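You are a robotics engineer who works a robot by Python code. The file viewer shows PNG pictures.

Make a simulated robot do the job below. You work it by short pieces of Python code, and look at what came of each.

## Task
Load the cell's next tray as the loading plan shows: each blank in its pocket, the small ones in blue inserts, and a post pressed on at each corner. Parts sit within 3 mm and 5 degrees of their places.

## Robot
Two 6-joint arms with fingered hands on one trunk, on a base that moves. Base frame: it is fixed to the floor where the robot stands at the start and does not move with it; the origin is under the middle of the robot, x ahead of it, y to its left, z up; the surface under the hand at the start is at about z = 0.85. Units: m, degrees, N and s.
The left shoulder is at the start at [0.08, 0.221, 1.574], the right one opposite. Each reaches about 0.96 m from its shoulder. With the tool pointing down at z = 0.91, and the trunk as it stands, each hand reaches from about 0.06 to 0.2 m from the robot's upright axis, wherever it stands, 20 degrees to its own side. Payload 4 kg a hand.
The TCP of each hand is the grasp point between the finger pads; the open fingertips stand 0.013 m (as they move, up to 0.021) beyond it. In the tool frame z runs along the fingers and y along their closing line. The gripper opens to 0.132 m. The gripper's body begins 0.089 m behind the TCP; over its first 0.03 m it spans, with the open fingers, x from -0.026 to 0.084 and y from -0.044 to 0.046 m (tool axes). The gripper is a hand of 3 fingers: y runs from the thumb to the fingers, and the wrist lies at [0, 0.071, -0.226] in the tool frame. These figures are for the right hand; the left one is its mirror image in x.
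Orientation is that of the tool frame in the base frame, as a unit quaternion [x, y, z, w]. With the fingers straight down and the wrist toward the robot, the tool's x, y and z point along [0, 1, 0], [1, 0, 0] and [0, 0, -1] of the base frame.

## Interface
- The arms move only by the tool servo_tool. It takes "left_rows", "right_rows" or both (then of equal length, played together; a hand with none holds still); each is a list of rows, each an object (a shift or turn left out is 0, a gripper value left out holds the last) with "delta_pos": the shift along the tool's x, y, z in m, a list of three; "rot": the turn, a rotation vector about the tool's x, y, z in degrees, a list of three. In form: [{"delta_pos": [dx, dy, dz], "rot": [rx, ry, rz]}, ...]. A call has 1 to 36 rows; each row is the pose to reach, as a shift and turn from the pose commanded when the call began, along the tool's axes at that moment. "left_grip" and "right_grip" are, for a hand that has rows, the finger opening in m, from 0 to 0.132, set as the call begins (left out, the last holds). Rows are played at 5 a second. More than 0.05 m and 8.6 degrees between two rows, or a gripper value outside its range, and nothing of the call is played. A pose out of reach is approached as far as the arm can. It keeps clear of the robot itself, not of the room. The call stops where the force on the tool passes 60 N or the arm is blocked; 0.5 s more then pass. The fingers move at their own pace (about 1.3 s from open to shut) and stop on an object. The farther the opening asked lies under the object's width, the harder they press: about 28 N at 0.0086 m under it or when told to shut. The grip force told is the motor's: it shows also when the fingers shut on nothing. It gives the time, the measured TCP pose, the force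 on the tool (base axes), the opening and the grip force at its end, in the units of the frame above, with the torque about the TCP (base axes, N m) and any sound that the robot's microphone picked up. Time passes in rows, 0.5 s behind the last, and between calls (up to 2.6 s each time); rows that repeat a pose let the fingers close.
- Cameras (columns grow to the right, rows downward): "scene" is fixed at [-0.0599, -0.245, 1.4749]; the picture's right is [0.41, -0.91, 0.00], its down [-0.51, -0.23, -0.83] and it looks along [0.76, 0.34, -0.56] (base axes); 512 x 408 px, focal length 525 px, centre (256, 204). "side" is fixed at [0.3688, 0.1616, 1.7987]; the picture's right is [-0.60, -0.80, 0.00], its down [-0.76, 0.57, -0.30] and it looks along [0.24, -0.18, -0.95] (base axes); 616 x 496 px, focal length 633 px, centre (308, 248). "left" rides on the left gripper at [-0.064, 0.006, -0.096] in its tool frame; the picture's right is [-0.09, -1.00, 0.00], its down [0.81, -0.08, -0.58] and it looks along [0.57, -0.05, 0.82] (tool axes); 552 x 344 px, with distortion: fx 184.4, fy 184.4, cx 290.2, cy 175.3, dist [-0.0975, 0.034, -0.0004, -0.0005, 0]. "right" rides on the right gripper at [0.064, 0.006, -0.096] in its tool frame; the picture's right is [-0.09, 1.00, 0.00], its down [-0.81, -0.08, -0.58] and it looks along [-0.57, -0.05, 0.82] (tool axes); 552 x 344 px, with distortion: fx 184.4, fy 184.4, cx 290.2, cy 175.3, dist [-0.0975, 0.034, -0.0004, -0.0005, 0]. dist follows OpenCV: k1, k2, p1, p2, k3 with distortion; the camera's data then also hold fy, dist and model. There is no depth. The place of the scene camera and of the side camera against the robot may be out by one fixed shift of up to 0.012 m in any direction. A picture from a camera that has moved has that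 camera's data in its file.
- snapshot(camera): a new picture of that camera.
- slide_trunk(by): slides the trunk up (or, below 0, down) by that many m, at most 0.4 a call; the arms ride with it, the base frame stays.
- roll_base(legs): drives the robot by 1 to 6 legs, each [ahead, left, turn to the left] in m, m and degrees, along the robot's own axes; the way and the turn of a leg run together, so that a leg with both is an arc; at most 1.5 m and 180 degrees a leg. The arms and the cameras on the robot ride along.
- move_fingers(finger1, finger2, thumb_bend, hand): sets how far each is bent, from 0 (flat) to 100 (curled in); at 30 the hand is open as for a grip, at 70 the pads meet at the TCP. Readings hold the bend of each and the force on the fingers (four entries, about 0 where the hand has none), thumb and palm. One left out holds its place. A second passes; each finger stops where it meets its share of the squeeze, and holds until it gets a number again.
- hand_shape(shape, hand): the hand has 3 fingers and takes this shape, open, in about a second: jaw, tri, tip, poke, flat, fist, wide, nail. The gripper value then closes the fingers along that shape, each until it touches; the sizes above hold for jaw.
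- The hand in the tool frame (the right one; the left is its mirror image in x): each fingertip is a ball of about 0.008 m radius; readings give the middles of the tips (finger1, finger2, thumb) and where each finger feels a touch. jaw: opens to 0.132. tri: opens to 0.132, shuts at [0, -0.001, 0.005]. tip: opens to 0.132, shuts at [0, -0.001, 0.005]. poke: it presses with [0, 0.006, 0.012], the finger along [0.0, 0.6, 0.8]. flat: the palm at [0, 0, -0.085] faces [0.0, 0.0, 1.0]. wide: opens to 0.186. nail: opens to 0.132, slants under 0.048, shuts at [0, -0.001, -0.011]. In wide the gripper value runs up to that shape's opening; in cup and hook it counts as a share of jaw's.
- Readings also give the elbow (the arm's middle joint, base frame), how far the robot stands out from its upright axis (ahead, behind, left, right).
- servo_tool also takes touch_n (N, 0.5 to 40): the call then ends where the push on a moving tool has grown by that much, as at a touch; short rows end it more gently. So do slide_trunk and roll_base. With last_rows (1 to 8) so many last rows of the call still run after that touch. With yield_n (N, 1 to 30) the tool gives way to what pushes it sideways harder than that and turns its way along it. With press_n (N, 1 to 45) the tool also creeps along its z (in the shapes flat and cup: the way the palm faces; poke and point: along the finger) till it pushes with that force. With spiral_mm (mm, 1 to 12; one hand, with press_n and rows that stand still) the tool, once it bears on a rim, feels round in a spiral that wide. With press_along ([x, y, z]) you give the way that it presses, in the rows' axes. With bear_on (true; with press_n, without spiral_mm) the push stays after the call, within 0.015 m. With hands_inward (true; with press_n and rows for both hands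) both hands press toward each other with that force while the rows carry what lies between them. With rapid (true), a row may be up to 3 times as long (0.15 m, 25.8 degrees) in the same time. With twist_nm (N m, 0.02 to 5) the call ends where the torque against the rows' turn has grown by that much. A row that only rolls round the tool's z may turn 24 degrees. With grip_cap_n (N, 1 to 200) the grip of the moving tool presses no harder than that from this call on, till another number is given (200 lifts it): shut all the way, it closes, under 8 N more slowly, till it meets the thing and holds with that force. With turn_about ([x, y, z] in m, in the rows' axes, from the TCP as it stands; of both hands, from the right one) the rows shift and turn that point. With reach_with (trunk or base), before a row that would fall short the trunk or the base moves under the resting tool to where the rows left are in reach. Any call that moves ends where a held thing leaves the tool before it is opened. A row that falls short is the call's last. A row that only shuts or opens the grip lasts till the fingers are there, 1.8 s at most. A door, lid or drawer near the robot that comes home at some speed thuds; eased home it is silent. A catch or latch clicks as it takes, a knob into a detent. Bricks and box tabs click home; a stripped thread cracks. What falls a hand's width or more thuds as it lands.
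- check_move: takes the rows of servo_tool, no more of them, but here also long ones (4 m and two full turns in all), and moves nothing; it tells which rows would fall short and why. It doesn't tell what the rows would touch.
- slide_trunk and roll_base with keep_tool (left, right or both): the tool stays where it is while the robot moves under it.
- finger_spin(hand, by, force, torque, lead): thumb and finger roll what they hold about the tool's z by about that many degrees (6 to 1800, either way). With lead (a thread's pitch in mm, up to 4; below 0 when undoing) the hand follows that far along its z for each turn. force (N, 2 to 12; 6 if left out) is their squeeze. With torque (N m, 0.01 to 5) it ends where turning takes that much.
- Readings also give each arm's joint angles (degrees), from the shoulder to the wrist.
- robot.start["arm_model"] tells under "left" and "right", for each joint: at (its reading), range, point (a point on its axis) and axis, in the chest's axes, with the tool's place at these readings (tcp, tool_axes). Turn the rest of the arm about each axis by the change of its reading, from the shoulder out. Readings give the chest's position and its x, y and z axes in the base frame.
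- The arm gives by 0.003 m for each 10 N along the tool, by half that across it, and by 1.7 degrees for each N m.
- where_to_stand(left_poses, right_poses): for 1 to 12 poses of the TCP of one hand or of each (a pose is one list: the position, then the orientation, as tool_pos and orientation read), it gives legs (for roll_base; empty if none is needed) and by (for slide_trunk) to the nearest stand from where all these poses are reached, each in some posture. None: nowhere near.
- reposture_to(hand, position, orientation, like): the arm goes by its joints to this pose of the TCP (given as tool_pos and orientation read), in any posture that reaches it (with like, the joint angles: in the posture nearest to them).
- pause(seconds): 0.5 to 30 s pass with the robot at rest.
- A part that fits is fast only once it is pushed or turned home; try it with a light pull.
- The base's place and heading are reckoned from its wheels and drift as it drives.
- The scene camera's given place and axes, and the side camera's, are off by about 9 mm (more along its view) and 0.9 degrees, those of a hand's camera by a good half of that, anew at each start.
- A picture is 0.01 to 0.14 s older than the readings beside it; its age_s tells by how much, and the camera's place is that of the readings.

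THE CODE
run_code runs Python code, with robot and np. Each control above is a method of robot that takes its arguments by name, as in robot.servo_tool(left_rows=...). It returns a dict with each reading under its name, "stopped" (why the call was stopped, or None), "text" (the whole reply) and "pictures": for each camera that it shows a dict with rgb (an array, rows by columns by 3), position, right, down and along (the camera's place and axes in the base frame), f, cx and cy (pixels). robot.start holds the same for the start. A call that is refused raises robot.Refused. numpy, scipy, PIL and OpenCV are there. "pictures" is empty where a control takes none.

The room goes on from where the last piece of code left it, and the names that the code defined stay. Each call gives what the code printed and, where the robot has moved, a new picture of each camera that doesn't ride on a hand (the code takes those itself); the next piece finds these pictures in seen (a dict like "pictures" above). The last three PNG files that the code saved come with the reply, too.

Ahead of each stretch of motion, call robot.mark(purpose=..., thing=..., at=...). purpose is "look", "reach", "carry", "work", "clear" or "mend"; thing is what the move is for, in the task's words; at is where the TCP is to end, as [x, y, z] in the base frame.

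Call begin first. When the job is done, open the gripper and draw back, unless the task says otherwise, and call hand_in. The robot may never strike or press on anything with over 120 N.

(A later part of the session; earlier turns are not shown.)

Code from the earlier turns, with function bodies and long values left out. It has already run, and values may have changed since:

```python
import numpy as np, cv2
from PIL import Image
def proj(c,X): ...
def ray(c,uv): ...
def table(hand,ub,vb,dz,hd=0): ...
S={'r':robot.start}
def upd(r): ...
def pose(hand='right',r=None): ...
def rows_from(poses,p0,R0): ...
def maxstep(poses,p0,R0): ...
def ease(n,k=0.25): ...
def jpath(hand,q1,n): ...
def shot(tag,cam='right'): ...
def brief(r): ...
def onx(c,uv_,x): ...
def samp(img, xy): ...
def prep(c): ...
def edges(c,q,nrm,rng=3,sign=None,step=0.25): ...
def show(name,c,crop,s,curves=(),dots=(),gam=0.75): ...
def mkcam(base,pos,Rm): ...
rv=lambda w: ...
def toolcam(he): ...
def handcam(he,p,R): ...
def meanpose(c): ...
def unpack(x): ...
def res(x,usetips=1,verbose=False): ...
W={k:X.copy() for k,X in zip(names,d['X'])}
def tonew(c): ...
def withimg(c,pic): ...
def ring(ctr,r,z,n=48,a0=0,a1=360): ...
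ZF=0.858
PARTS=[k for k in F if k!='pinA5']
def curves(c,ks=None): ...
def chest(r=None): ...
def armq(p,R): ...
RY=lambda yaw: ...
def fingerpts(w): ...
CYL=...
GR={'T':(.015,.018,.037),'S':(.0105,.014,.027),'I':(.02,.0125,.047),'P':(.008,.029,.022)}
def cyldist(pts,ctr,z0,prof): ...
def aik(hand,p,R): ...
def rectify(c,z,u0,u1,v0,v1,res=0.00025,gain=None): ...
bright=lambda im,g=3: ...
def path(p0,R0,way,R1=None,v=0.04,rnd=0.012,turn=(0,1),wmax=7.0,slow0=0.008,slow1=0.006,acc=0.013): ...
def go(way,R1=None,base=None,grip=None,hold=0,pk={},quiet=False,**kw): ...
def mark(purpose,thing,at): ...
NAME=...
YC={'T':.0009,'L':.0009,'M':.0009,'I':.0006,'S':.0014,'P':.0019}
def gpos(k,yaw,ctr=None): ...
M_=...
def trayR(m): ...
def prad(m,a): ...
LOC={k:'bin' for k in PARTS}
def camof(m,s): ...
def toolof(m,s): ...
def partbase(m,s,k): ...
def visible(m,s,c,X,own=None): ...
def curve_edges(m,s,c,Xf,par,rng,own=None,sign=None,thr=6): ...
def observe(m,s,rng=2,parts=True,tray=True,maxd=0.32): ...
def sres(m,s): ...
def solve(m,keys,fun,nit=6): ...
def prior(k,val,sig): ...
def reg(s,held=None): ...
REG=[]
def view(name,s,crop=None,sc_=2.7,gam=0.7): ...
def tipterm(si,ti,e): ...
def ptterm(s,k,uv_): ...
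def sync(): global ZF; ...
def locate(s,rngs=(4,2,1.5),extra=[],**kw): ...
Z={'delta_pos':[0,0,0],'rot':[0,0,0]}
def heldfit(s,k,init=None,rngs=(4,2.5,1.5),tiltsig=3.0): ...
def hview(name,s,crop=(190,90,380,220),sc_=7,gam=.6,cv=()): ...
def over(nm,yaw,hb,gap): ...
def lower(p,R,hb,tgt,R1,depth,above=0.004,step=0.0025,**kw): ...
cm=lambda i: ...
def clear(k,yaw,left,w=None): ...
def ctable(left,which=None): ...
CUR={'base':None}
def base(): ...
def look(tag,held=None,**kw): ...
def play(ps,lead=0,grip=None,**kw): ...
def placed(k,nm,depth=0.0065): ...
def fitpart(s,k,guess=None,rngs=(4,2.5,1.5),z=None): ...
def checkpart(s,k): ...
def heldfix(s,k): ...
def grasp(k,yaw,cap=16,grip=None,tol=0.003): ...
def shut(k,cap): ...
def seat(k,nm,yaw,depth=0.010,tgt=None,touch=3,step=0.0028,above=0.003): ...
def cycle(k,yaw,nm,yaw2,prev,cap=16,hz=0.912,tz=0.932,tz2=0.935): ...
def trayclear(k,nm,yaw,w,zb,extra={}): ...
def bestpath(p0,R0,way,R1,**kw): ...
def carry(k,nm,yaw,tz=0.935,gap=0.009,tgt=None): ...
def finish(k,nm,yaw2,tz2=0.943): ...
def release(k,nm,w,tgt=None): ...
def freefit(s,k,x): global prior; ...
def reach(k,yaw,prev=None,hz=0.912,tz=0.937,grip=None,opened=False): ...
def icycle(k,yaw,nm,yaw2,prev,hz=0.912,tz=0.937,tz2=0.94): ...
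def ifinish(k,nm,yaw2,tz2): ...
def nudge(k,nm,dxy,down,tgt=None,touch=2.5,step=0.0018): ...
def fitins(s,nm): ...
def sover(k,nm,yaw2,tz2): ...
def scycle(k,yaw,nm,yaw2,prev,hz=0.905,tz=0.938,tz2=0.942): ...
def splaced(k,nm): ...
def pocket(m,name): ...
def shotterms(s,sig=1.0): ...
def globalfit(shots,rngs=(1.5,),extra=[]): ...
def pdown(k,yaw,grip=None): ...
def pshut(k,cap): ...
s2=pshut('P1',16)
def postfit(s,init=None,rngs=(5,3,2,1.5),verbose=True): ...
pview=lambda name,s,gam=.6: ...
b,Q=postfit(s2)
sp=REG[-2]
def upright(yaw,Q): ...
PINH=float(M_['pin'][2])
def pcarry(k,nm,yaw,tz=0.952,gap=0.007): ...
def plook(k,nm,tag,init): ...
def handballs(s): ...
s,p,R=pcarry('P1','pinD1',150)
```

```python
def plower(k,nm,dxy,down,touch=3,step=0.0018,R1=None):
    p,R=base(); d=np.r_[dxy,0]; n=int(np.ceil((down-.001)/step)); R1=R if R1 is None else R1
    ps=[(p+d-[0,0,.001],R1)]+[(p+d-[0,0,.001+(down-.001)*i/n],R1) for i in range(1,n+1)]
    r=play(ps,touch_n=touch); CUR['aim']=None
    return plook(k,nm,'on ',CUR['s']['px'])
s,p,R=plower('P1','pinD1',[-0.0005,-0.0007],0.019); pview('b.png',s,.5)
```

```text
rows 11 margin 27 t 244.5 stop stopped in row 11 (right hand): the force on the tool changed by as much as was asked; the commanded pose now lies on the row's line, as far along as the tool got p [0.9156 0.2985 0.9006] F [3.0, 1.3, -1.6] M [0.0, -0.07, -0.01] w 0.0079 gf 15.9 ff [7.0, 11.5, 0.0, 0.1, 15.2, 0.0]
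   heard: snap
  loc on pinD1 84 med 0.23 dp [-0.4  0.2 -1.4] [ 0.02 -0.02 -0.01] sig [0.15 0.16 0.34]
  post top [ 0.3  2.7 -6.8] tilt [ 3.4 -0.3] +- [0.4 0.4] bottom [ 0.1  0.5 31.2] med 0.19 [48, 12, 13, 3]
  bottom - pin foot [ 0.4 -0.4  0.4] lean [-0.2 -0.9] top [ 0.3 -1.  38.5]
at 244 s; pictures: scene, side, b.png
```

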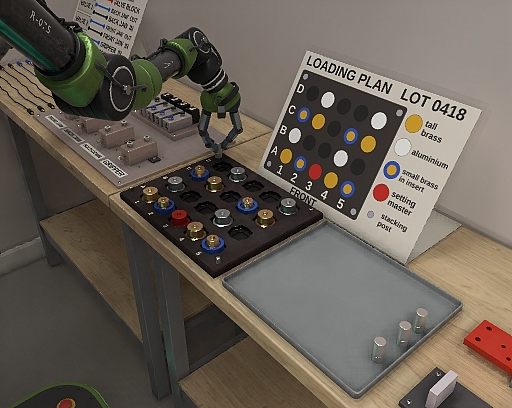

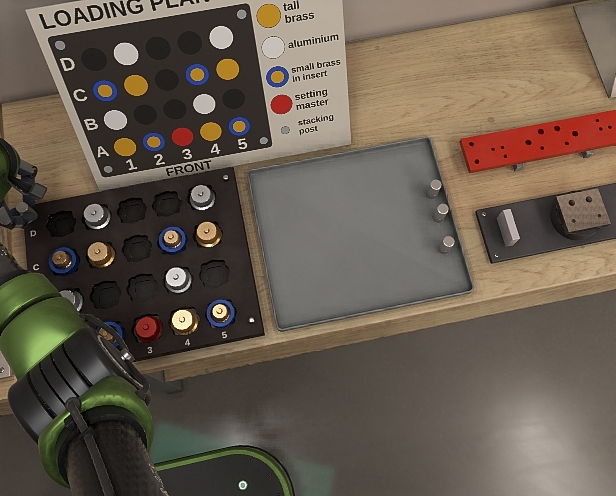

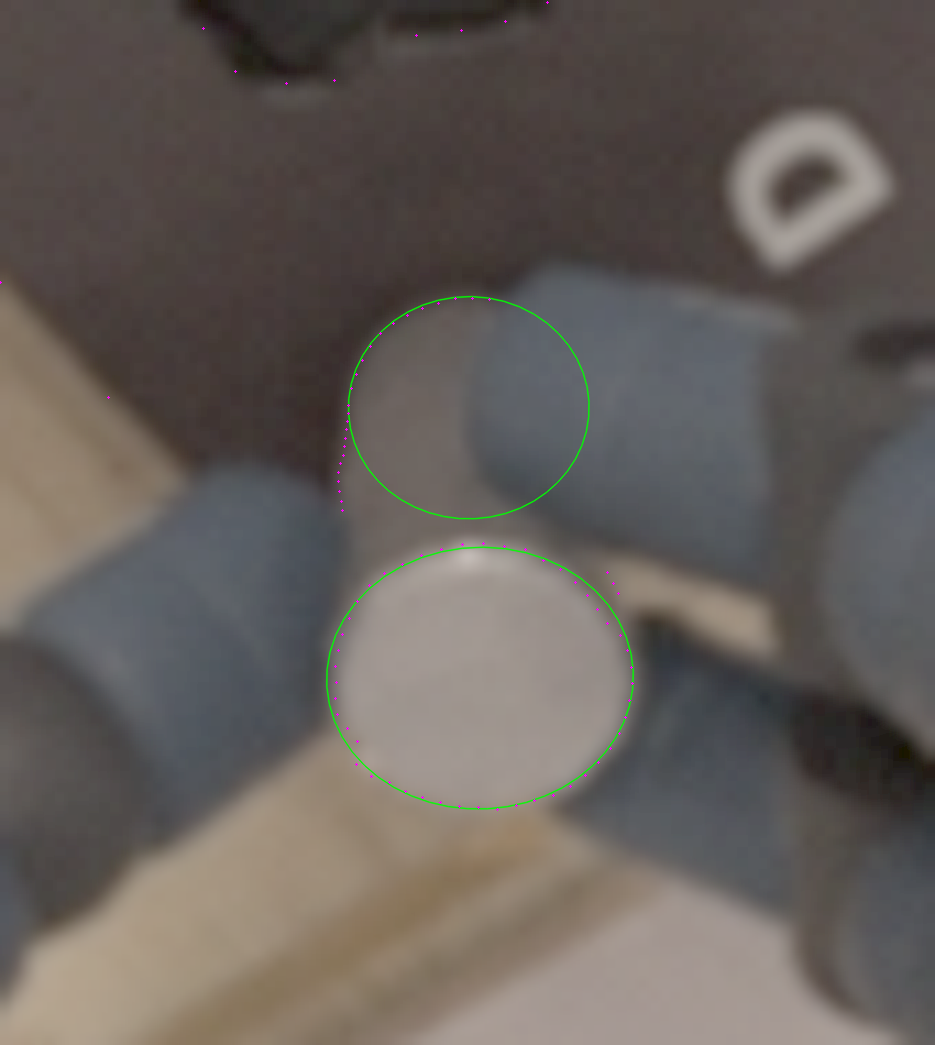

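```python
def heard(r):
    for ln in r['text'].split('\n'):
        if 'heard' in ln or 'sound' in ln: print('  ',ln)
def ppress(k,nm,f=14):
    p,R=base(); mark('work',NAME['P'],p); dn=[float(x) for x in R.T@[0,0,-1.]]
    r=upd(robot.servo_tool(right_rows=[Z]*4,press_n=f,press_along=dn)); brief(r); heard(r); print('  mean',r.get('right_mean force'))
    return plook(k,nm,'pressed ',CUR['s']['px'])
s,p,R=ppress('P1','pinD1'); print(S['r']['text'][-600:])
```

```text
t 245.5 stop None p [0.9159 0.299  0.8992] F [-0.5, 2.6, 15.3] M [0.04, -0.01, -0.03] w 0.0088 gf 16.8 ff [10.7, 13.3, 0.0, 0.0, 17.5, 0.1]
  mean [0.76, 1.52, 9.57]
  loc pressed pinD1 83 med 0.28 dp [-0.6 -0.1 -1.7] [ 0.01 -0.02  0.01] sig [0.15 0.16 0.35]
  post top [-0.4  3.2 -7.1] tilt [3.8 0.9] +- [0.4 0.5] bottom [ 0.2  0.7 30.9] med 0.22 [48, 11, 11]
  bottom - pin foot [ 1.  -0.2 -0.6] lean [0.3 0.2] top [ 1.2 -0.  37.5]
118, 0.0104, 0.0043], [-0.0116, 0.0111, 0.0054], [0.0003, -0.0114, 0.0032]]
right_touch: [[0.0068, 0.0082, 0.0043], [-0.0073, 0.0083, 0.0048], [-0.0002, -0.0062, 0.0037]]
right_joint angles: [-30.4, 36.4, 0.0, 50.8, -33.1, -70.8, -111.8]
right_elbow: [0.5431, 0.3096, 1.1881]
right joints allow a turn about the tool's z of: [30.0, -50.0]
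trunk travel left (down, up): [-0.717, 0.123]
robot x, y, heading: [0.3098, 0.5189, -24.6]
stands out: [0.698, 0.29, 0.489, 0.317]
chest position: [0.3115, 0.5189, 1.4654]
chest axes: [[0.9092, -0.4163, -0.0005], [0.4163, 0.9092, -0.0012], [0.001, 0.0009, 1.0]]
at 246 s; pictures: scene, side
```

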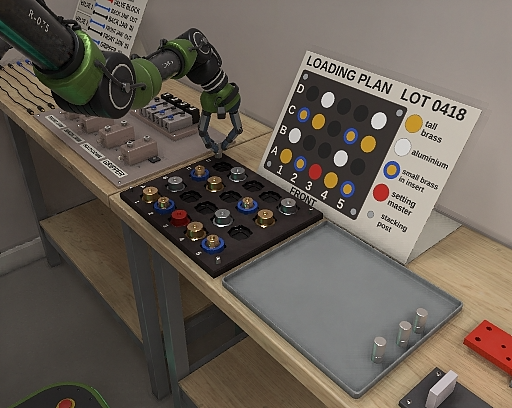

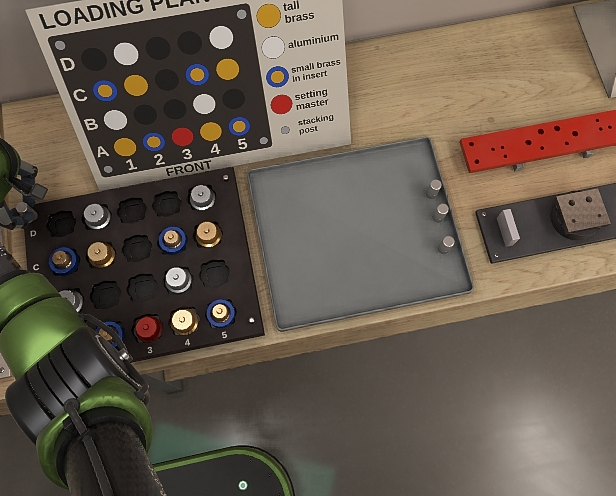

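```python
def ppull(k,nm,f=4,n=4):
    p,R=base(); mark('work',NAME['P'],p); up=[float(x) for x in R.T@[0,0,1.]]
    r=upd(robot.servo_tool(right_rows=[Z]*n,press_n=f,press_along=up)); brief(r); heard(r); print('  mean',r.get('right_mean force'))
    return plook(k,nm,'pulled ',CUR['s']['px'])
s,p,R=ppull('P1','pinD1'); pview('b.png',s,.5)
```

```text
t 247.0 stop None p [0.915  0.2986 0.9087] F [1.7, 0.8, 0.7] M [0.05, -0.05, -0.01] w 0.0079 gf 16.1 ff [9.3, 12.0, 0.0, 0.1, 15.6, 0.0]
   heard: pop
  mean [1.43, 1.83, 2.21]
  loc pulled pinD1 93 med 0.33 dp [-0.1  0.1 -1.7] [ 0.01 -0.03  0.01] sig [0.17 0.18 0.37]
  post top [ 0.5  2.8 -7. ] tilt [ 2.9 -1.3] +- [0.4 0.4] bottom [-0.3  0.9 31.1] med 0.17 [48, 11, 11]
  bottom - pin foot [ 0.  -0.4  7.7] lean [-0.8 -1.8] top [-0.5 -1.6 45.7]
at 247 s; pictures: scene, side, b.png
```

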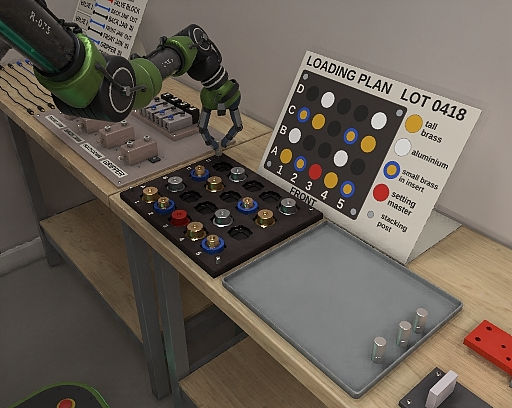

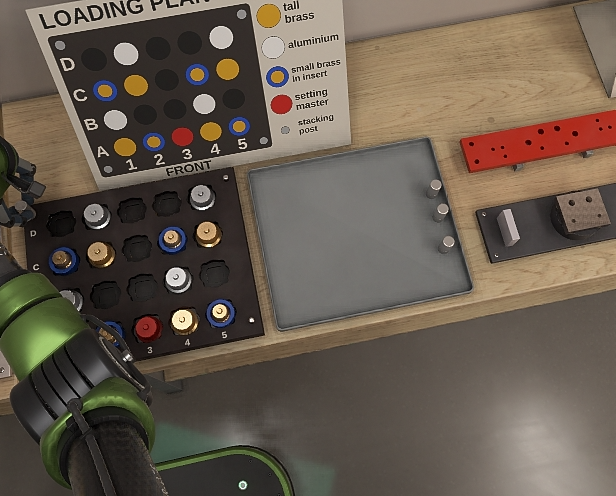

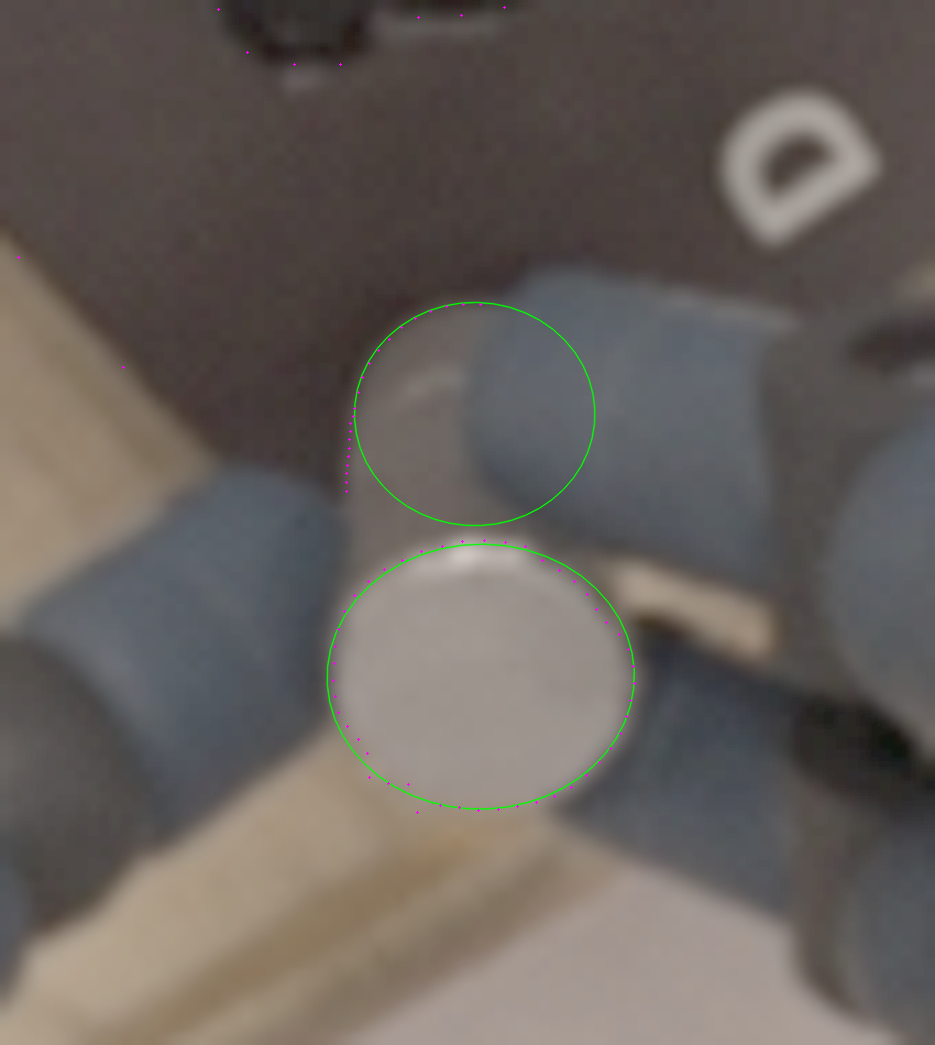

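```python
p,R=base(); t=pocket(M_,'pinD1')
mark('mend',NAME['P'],p+[0,0,.009])
w=np.radians([0.4,1.2,0]); ax=np.cross([-w[0],-w[1],1],[0,0,1.])   # take out most of the lean while clear
pb=p+R@CUR['s']['hb']; R1=rv(ax)@R; p1=pb+[0,0,.009]-R1@CUR['s']['hb']
r=play([(p+[0,0,.003],R),(p+[0,0,.0065],R),(p1,R1)])
s,p,R=plook('P1','pinD1','over ',CUR['s']['px']); pview('b.png',s,.5)
```

```text
rows 3 margin 31 t 248.2 stop None p [0.9142 0.301  0.9168] F [0.5, -0.2, -0.4] M [-0.04, 0.01, -0.04] w 0.0079 gf 16.1 ff [9.8, 11.3, 0.1, 0.0, 15.2, 0.1]
  loc over pinD1 95 med 0.33 dp [-0.5 -0.5 -1.8] [-0.02 -0.03  0.06] sig [0.17 0.19 0.39]
  arrival error [-0.5  0.6 -1.2] [-0.22  0.22 -0.02]
  post top [ 0.3  2.9 -6.9] tilt [3.2 0.6] +- [0.4 0.4] bottom [ 0.7  0.8 31.1] med 0.18 [46, 11, 12]
  bottom - pin foot [-1.4 -0.6 15.4] lean [1.3 0.9] top [-0.5  0.1 53.5]
at 248 s; pictures: scene, side, b.png
```

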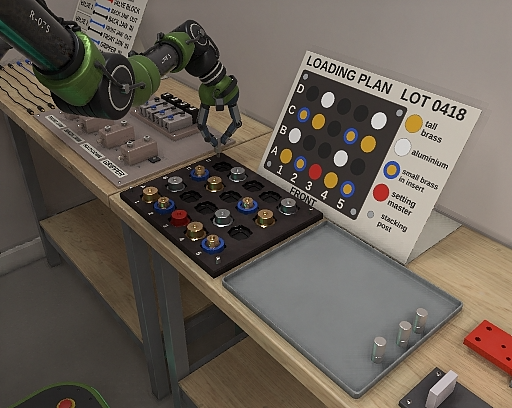

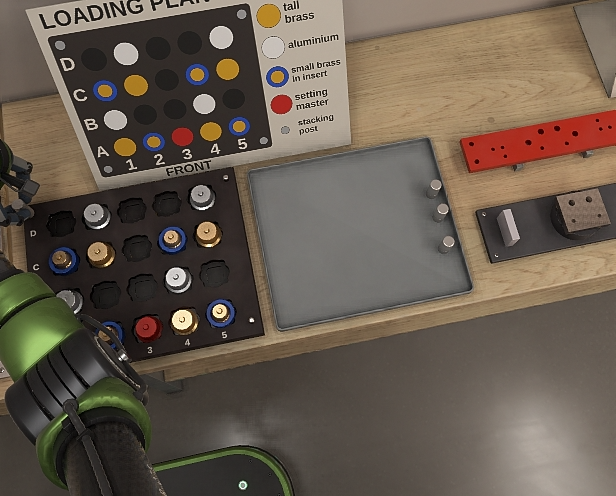

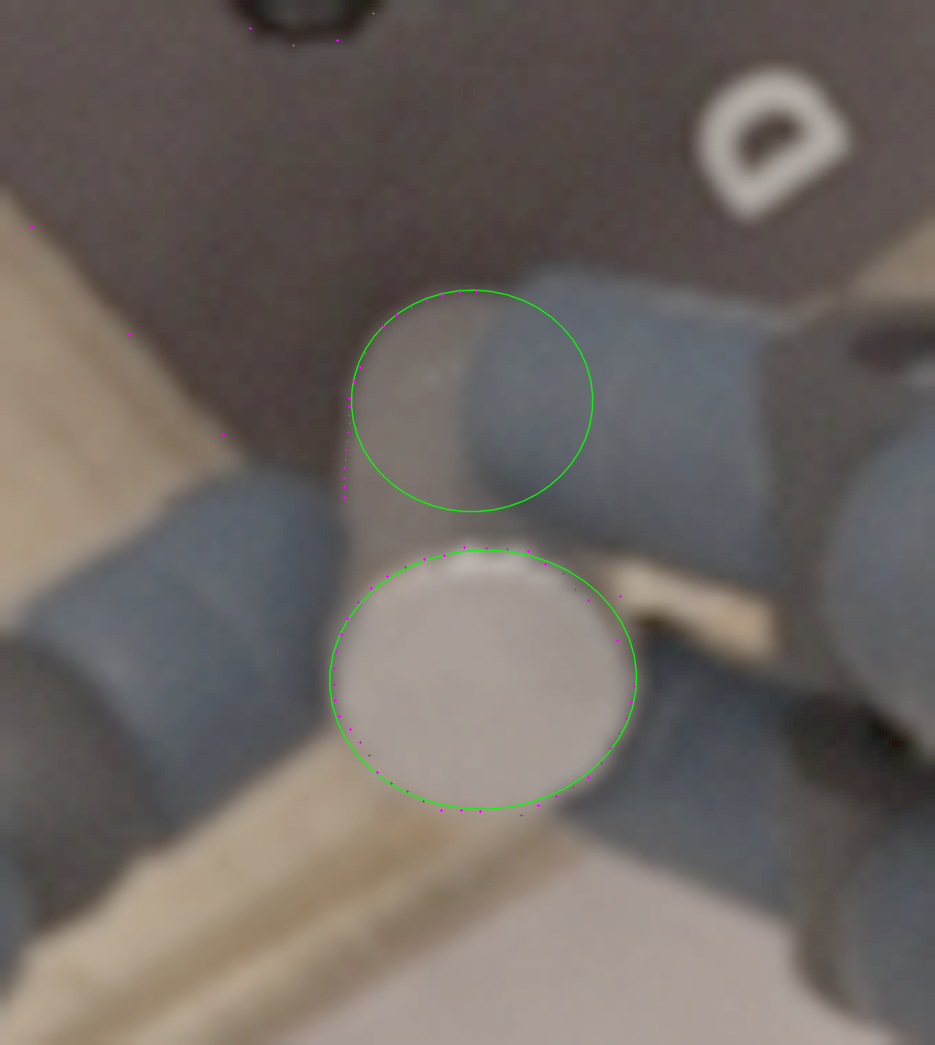

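```python
mark('mend',NAME['P'],base()[0]-[0,0,.0154])
s,p,R=plower('P1','pinD1',[0.0021,0.0005],0.019); pview('b.png',s,.5)
```

```text
rows 11 margin 25 t 251.0 stop stopped in row 11 (right hand): the force on the tool changed by as much as was asked; the commanded pose now lies on the row's line, as far along as the tool got p [0.9166 0.2992 0.9016] F [-2.2, -0.9, 0.6] M [0.02, 0.03, -0.03] w 0.0063 gf 14.9 ff [10.6, 10.4, 0.0, 0.1, 12.8, 0.0]
   heard: snap
  loc on pinD1 86 med 0.25 dp [-0.1  0.1 -1.6] [ 0.01 -0.03  0.02] sig [0.15 0.17 0.35]
  post top [ 0.5  2.8 -6.9] tilt [2.1 0.2] +- [0.4 0.5] bottom [ 0.7  1.4 31.2] med 0.14 [48, 10, 13]
  bottom - pin foot [ 0.4 -0.5  0.4] lean [ 1.6 -0.1] top [ 1.5 -0.6 38.5]
at 251 s; pictures: scene, side, b.png
```

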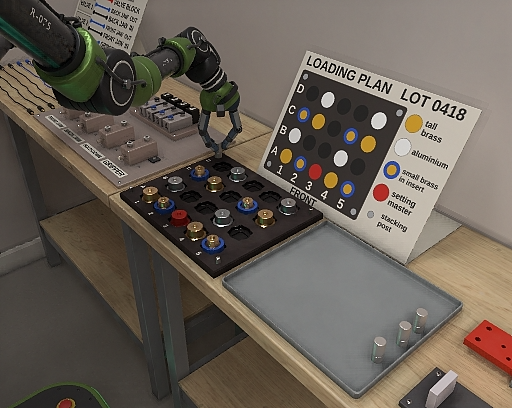

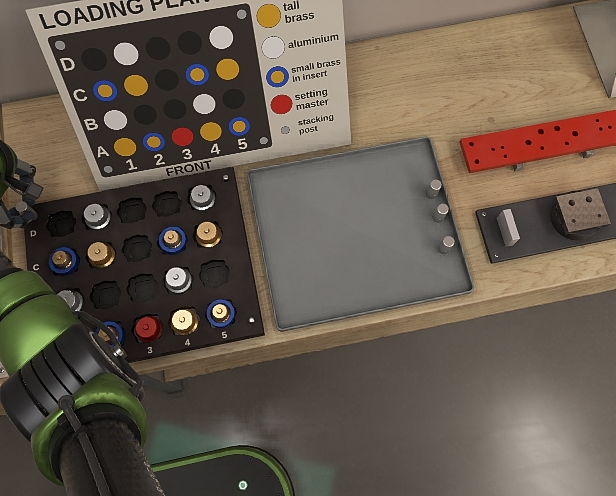

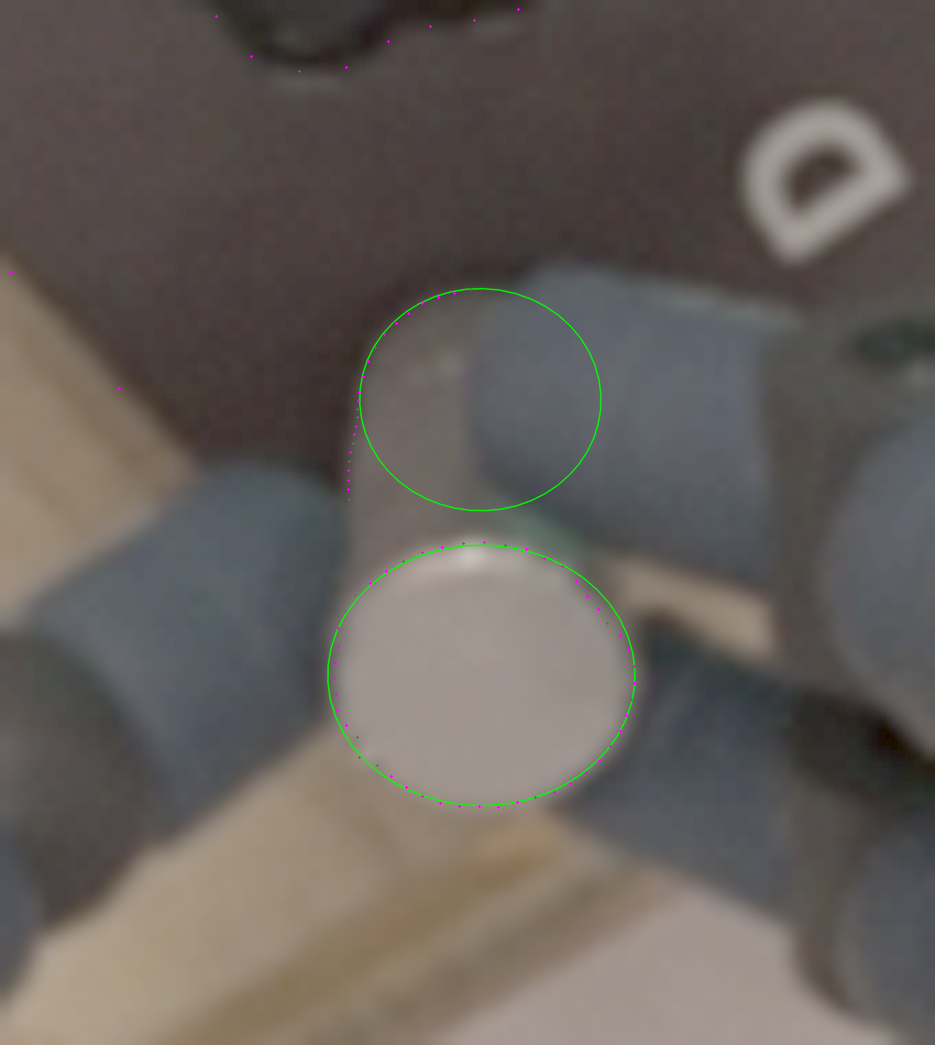

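```python
def ptest(k,nm,dn=0.0035,up=0.0013):
    p,R=base(); mark('work',NAME['P'],p)
    ps=[(p+[0,0,z],R) for z in(-dn*.55,-dn,-dn,-dn*.4,0,up*.6,up,up,up,up)]
    r=play(ps); CUR['aim']=None; print('  mean',r.get('right_mean force'))
    return plook(k,nm,'pulled ',CUR['s']['px'])
s,p,R=ptest('P1','pinD1')
```

```text
rows 10 margin 24 t 253.1 stop None p [0.9162 0.2998 0.903 ] F [-0.5, -2.2, -2.4] M [-0.05, -0.04, 0.02] w 0.007 gf 16.2 ff [11.1, 11.0, 0.0, 0.1, 15.5, 0.1]
  mean [-1.61, -2.24, -3.53]
  loc pulled pinD1 89 med 0.27 dp [-0.8  0.2 -2.4] [ 0.02 -0.04  0.03] sig [0.14 0.16 0.33]
  post top [ 0.8  3.  -6.9] tilt [ 3.3 -0.4] +- [0.4 0.4] bottom [ 0.5  0.8 31.1] med 0.16 [48, 11, 12, 3]
  bottom - pin foot [ 0.4 -0.6  0.7] lean [0.4 0.5] top [ 0.6 -0.3 38.8]
at 253 s; pictures: scene, side
```

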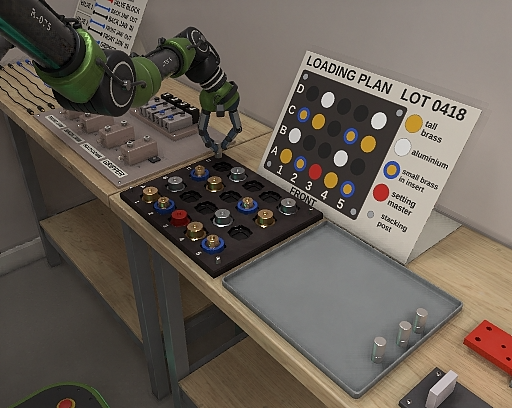

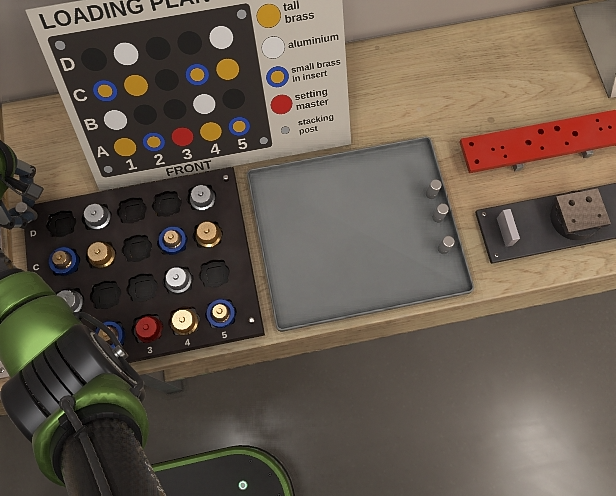

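```python
def pplaced(k,nm): LOC[k]=nm; M_[k+'@']=pocket(M_,nm).copy()
def preach(k,yaw,prev):
    p0,R0=base(); g=gpos(k,yaw); left=[j for j in PARTS if LOC[j]=='bin']; print(clear(k,yaw,left))
    mark('clear',NAME['P'],p0)
    r=upd(robot.servo_tool(right_rows=[Z],right_grip=0.024)); heard(r); brief(r)
    s=reg(shot('let go '+prev[1]),prev[0]); p0,R0=CUR['base']=locate(s); b,Q=postfit(s,CUR['s']['px'],rngs=(3,2,1.5))
    print('  RESTS',((p0+R0@b-pocket(M_,prev[1]))*1000).round(1),'lean',np.degrees((R0@Q)[:2,2]).round(1)); pview('c.png',s,.5)
    ps=bestpath(p0,R0,[np.r_[p0[:2],.948],np.r_[g[:2],.942],np.r_[g[:2],.915]],RY(yaw),rnd=0.009)
    mark('reach',NAME['P'],g); r=play(ps); pplaced(*prev); assert not r['stopped']
    s,p,R=look('hover '+k); old=M_[k].copy(); n,med=fitpart(s,k,rngs=(3,1.5)); view('a.png',s)
    assert n>18 and med<0.45 and np.linalg.norm(M_[k]-old)<0.002,'post not where expected'
def pshut(k,cap):
    rel=CUR['rel']; dx=float(rel[0]) if abs(rel[0])>0.0011 else 0.0
    if dx:
        r=upd(robot.servo_tool(right_rows=[{'delta_pos':[dx,0,0],'rot':[0,0,0]}])); s,p,R=look('at '+k); fitpart(s,k,rngs=(2.5,1.5))
        CUR['rel']=R.T@(np.r_[W[k][:2],ZF]-p); print('  part in tool',(CUR['rel']*1000).round(1))
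    r=upd(robot.servo_tool(right_rows=[Z,Z],right_grip=0.0,grip_cap_n=cap)); brief(r); print('  tips',np.array(r['right_fingertips']).ravel()*1000)
    LOC[k]='hand'; s2=reg(shot('grip '+k),k); CUR['s']=s2; postfit(s2); return s2
preach('P2',105,('P1','pinD1'))
pdown('P2',105); s2=pshut('P2',16); pview('b.png',s2)
```

```text
(np.float64(9.796325199652928), 'wall', np.float64(36.711821239788094))
t 255.2 stop None p [0.9174 0.3006 0.9021] F [-0.1, 0.4, 0.1] M [0.01, -0.01, -0.01] w 0.0235 gf 0.1 ff [0.0, 0.1, 0.1, 0.1, 0.1, 0.0]
  loc let go pinD1 83 med 0.24 dp [-0.9  0.3 -1.7] [ 0.03 -0.02 -0.01] sig [0.15 0.17 0.36]
  post top [ 2.   3.  -6.8] tilt [ 2.5 -0.2] +- [0.3 0.3] bottom [ 1.8  1.3 31.2] med 0.11 [43, 20, 25, 21]
  RESTS [ 0.1 -0.5  0.7] lean [ 0.8 -0.1]
rows 20 margin 29 t 260.4 stop None p [ 0.5659 -0.2351  0.9167] F [0.3, 0.4, 0.1] M [-0.03, 0.0, 0.0] w 0.0233 gf 0.1 ff [0.0, 0.0, 0.1, 0.0, 0.1, 0.0]
  loc hover P2 59 med 0.21 dp [ 0.4 -0.4  0.4] [-0.01 -0.01  0.  ] sig [0.2  0.17 0.55]
  arrival error [-0.   1.2  2.4] [ 0.18 -0.17  0.02]
  fit P2 moved [-0.1  0.1] 27 med 0.19
rows 4 margin 40 t 261.7 stop None p [ 0.5656 -0.2379  0.8875] F [-0.6, 0.5, -1.0] M [0.01, 0.01, 0.03] w 0.0233 gf 0.1 ff [0.0, 0.1, 0.0, 0.0, 0.0, 0.0]
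  loc at P2 57 med 0.22 dp [0.3 0.3 0.2] [-0.    0.   -0.01] sig [0.19 0.14 0.42]
  arrival error [ 0.8 -2.1  0.1] [ 0.18 -0.13  0.02]
  fit P2 moved [ 0. -0.] 26 med 0.19
  part in tool [ 1.2  4.  31.1]
  loc at P2 57 med 0.23 dp [-0.7  0.2 -0.2] [-0.   -0.01  0.  ] sig [0.18 0.15 0.42]
  fit P2 moved [ 0. -0.] 26 med 0.18
  part in tool [ 0.2  3.7 31.2]
t 263.7 stop None p [ 0.565  -0.238   0.8871] F [-0.4, -0.3, 0.1] M [-0.03, -0.03, -0.02] w 0.0099 gf 16.2 ff [7.8, 7.5, 0.0, 0.1, 14.8, 0.1]
  tips [ 11.6  11.8   4.7 -11.2  10.7   3.8   0.4 -11.9   3. ]
  post top [ 0.6  3.1 -7.8] tilt [ 3.2 -0.4] +- [0.4 0.4] bottom [ 0.3  1.  30.2] med 0.18 [48, 12, 12, 3]
at 264 s; pictures: scene, side, c.png, a.png, b.png
```

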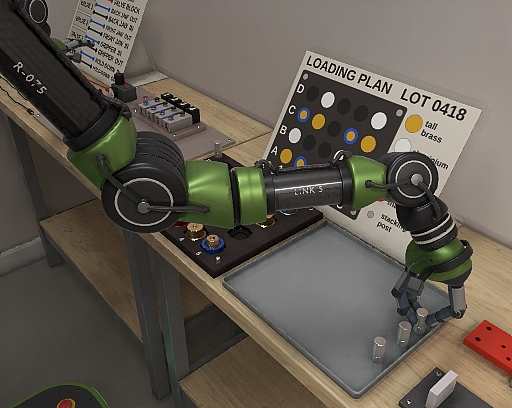

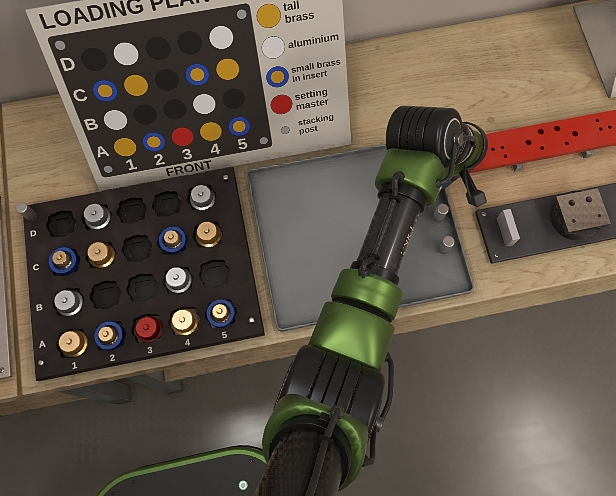

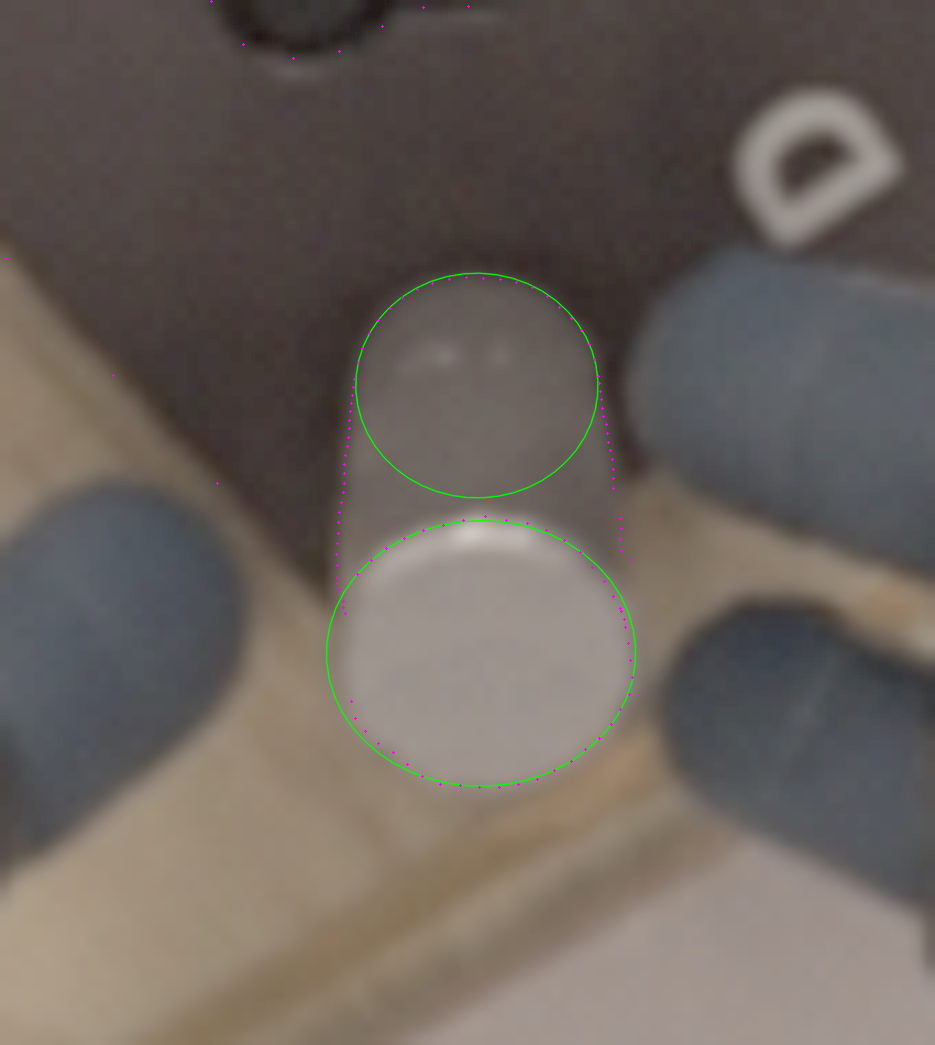

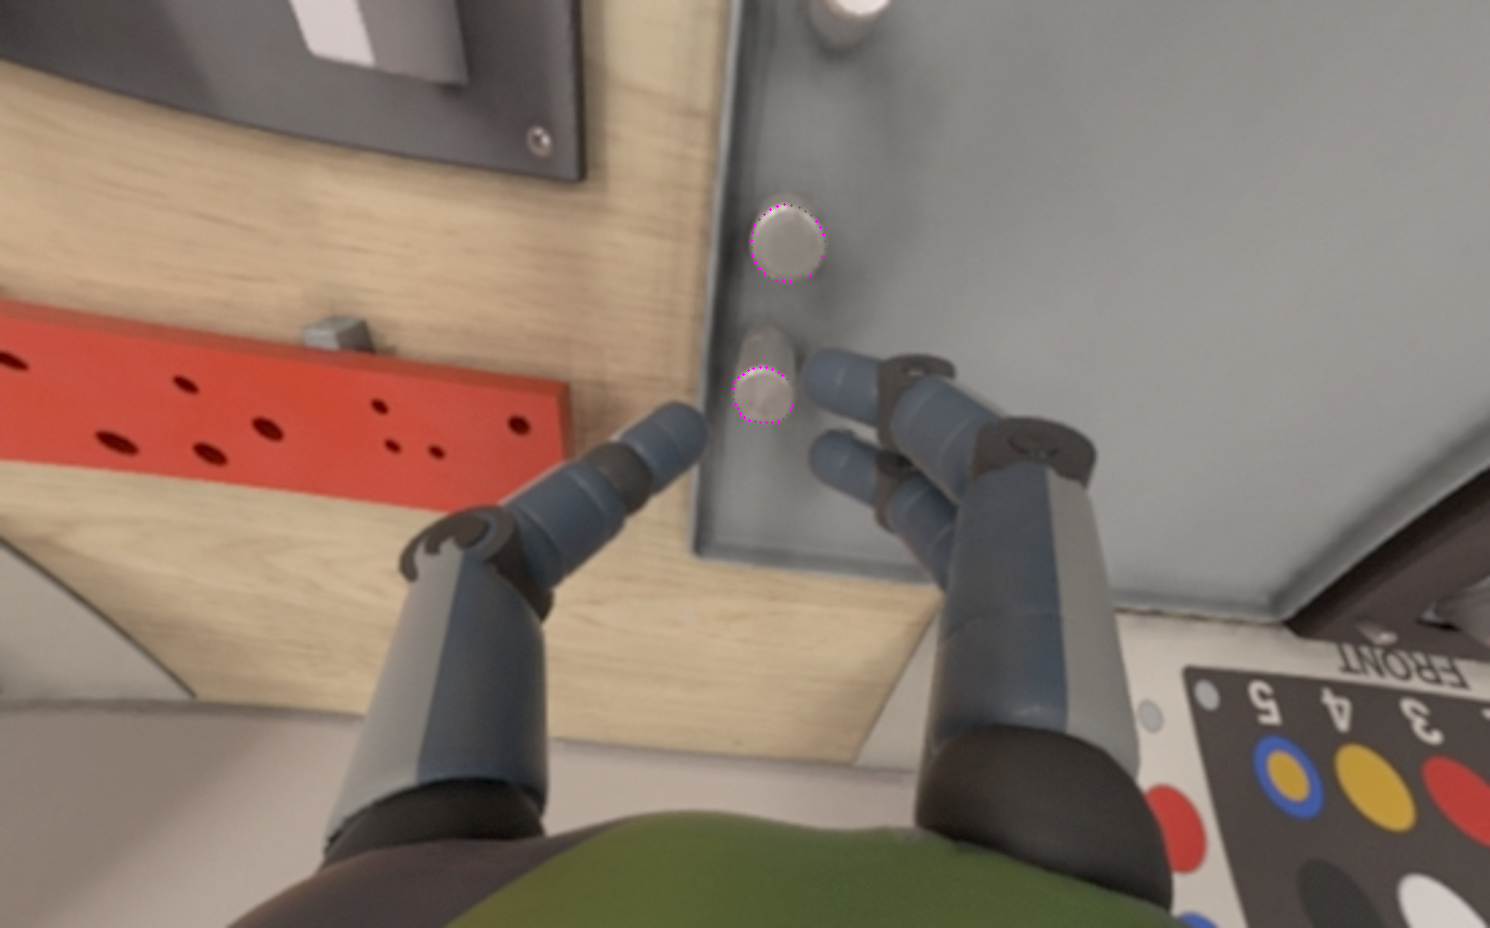

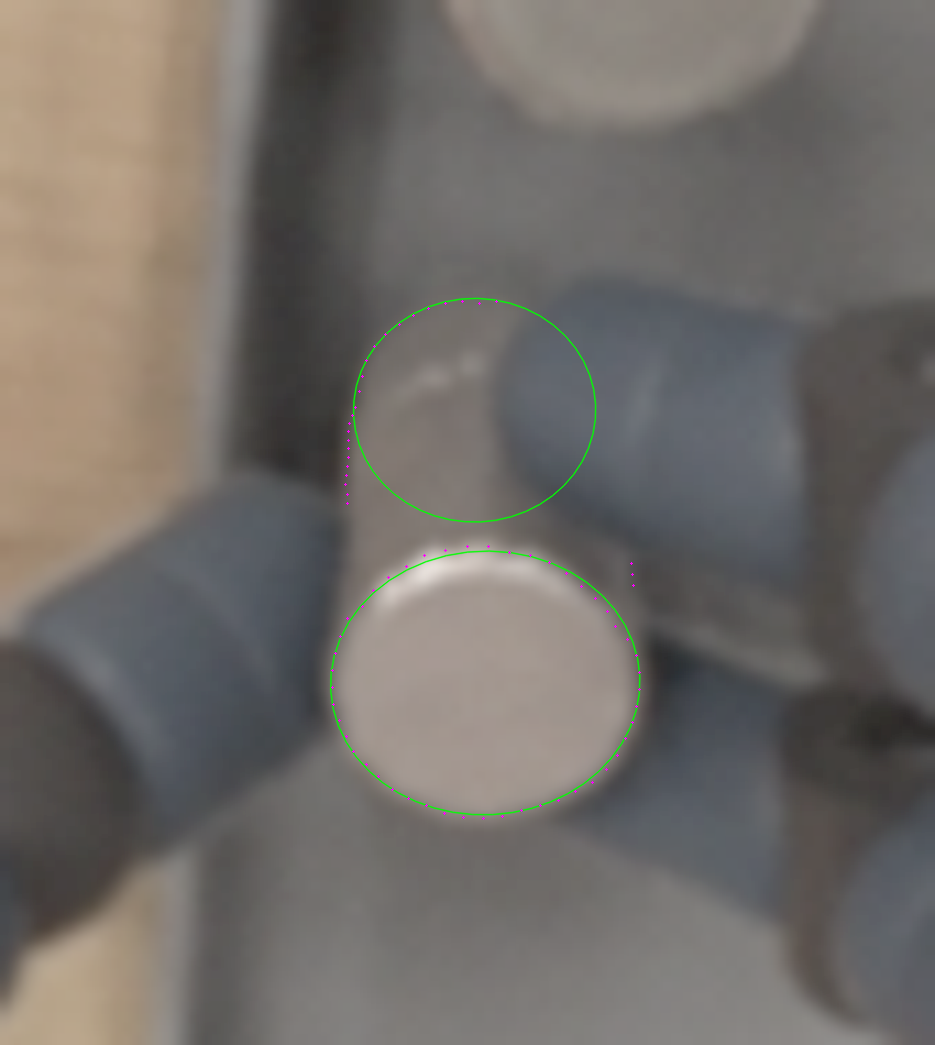

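```python
s,p,R=pcarry('P2','pinA1',156,gap=0.008); view('a.png',s,gam=.55); pview('b.png',s,.5)
```

```text
rows 22 margin 11 t 269.6 stop None p [0.7014 0.4007 0.9121] F [0.1, 0.4, 0.5] M [-0.01, 0.0, -0.01] w 0.0089 gf 15.7 ff [8.2, 8.5, 0.0, 0.0, 14.1, 0.0]
  loc over pinA1 284 med 0.30 dp [-0.5 -0.3 -0.4] [ 0.08 -0.03  0.01] sig [0.18 0.15 0.33]
  arrival error [-1.2 -0.3 -5.5] [-0.25  0.08  0.  ]
  post top [ 0.1  3.3 -7.7] tilt [2.7 1.2] +- [0.4 0.5] bottom [ 0.9  1.6 30.3] med 0.21 [48, 12, 12, 3]
  bottom - pin foot [-2.  -0.3 13.7] lean [1.6 0.9] top [-1.   0.3 51.8]
at 270 s; pictures: scene, side, a.png, b.png
```

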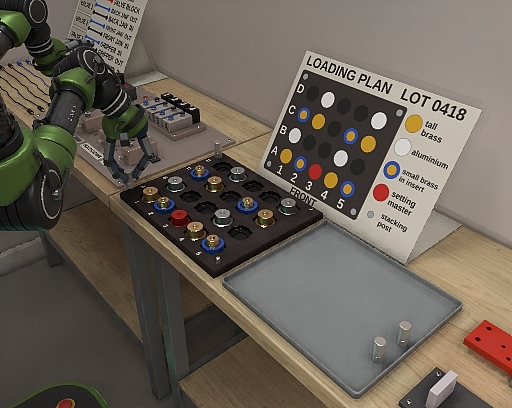

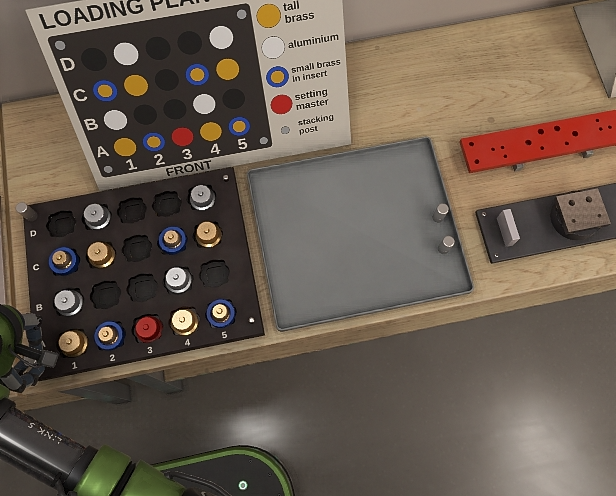

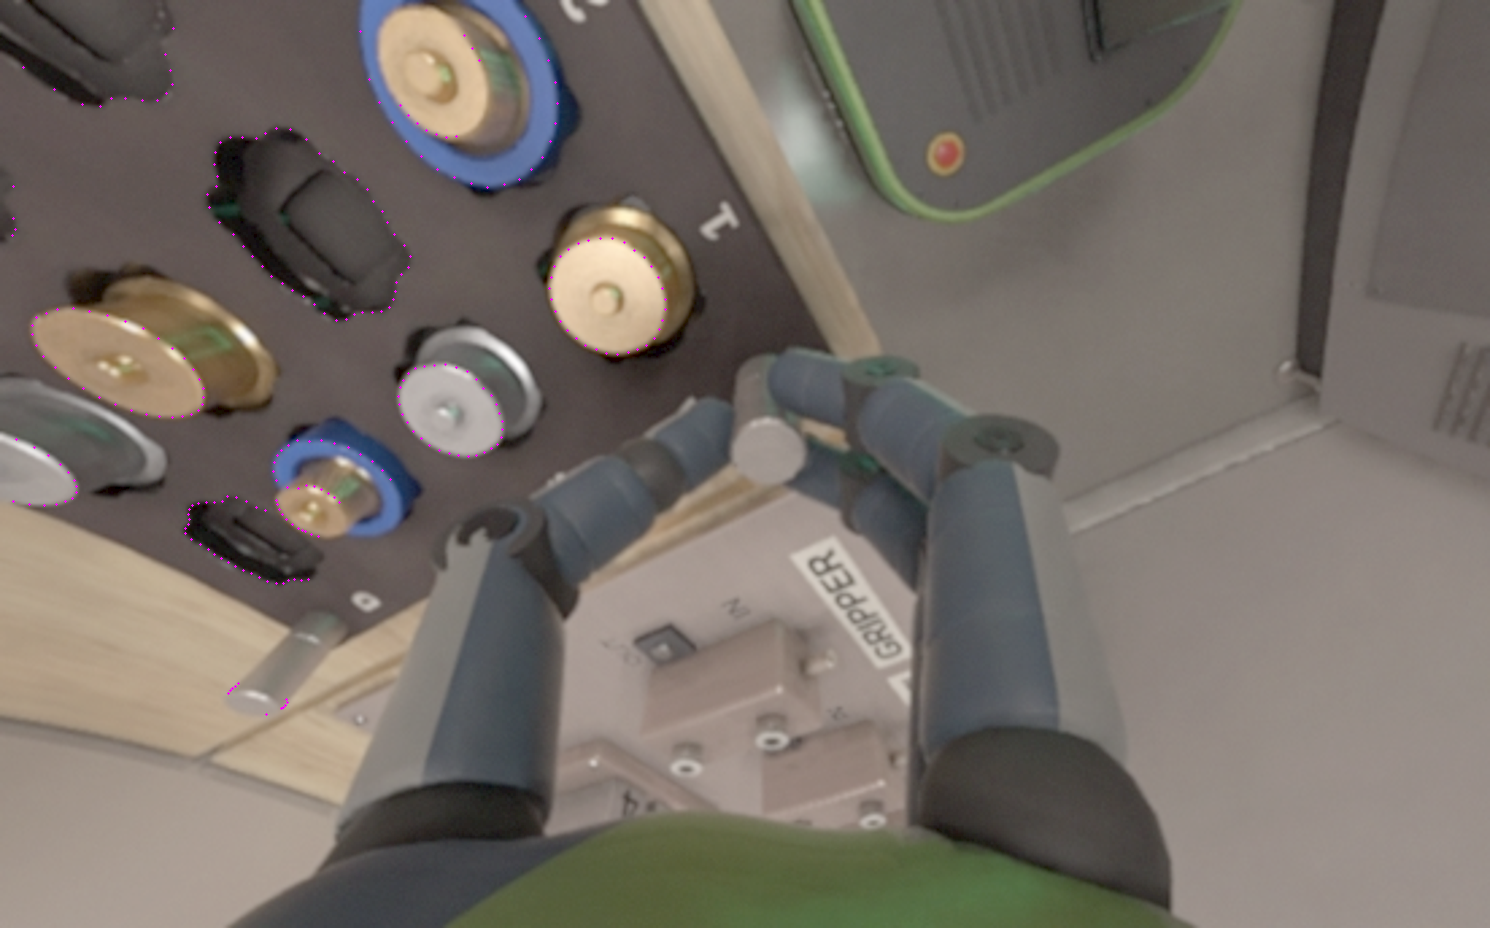

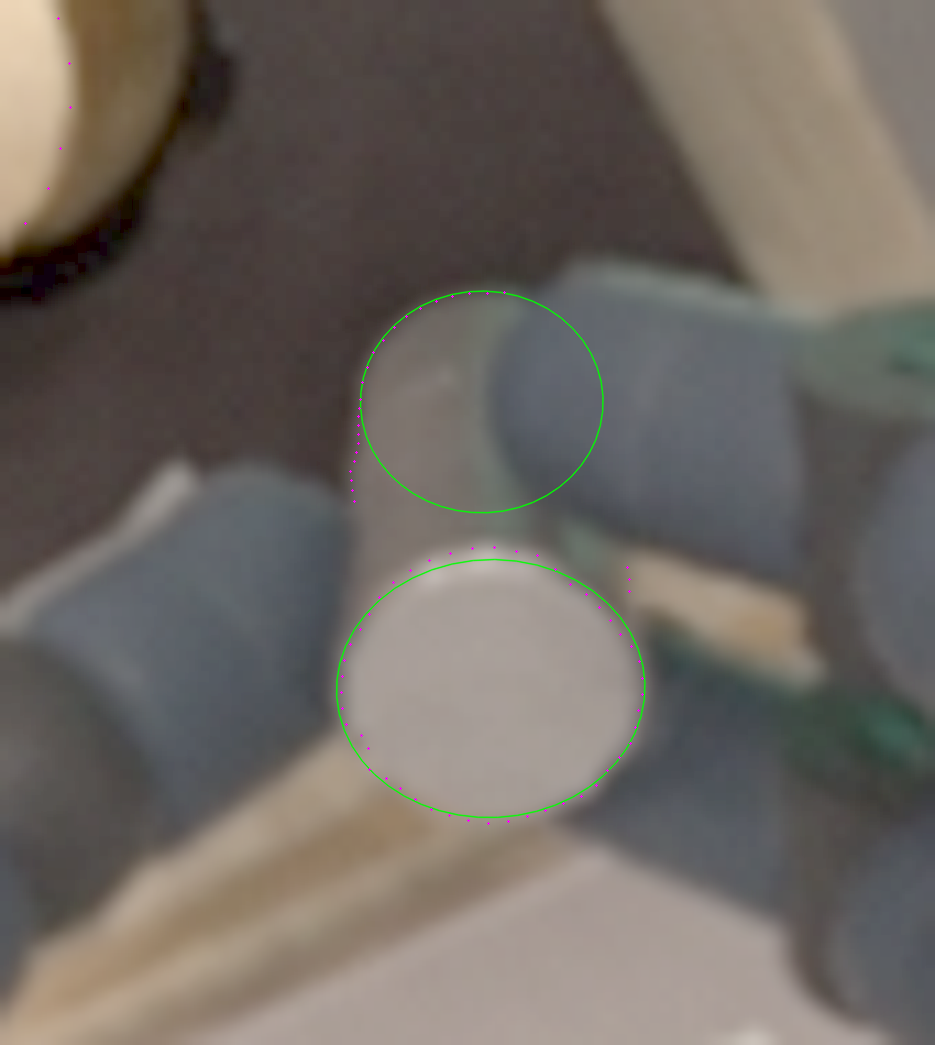

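```python
print(pose())
```

```text
(array([0.7014, 0.4007, 0.9121]), array([[-0.7602, -0.6483, -0.0434],
       [-0.6496,  0.7597,  0.0309],
       [ 0.0129,  0.0516, -0.9986]]))
at 270 s; pictures: none, as the robot has not moved
```

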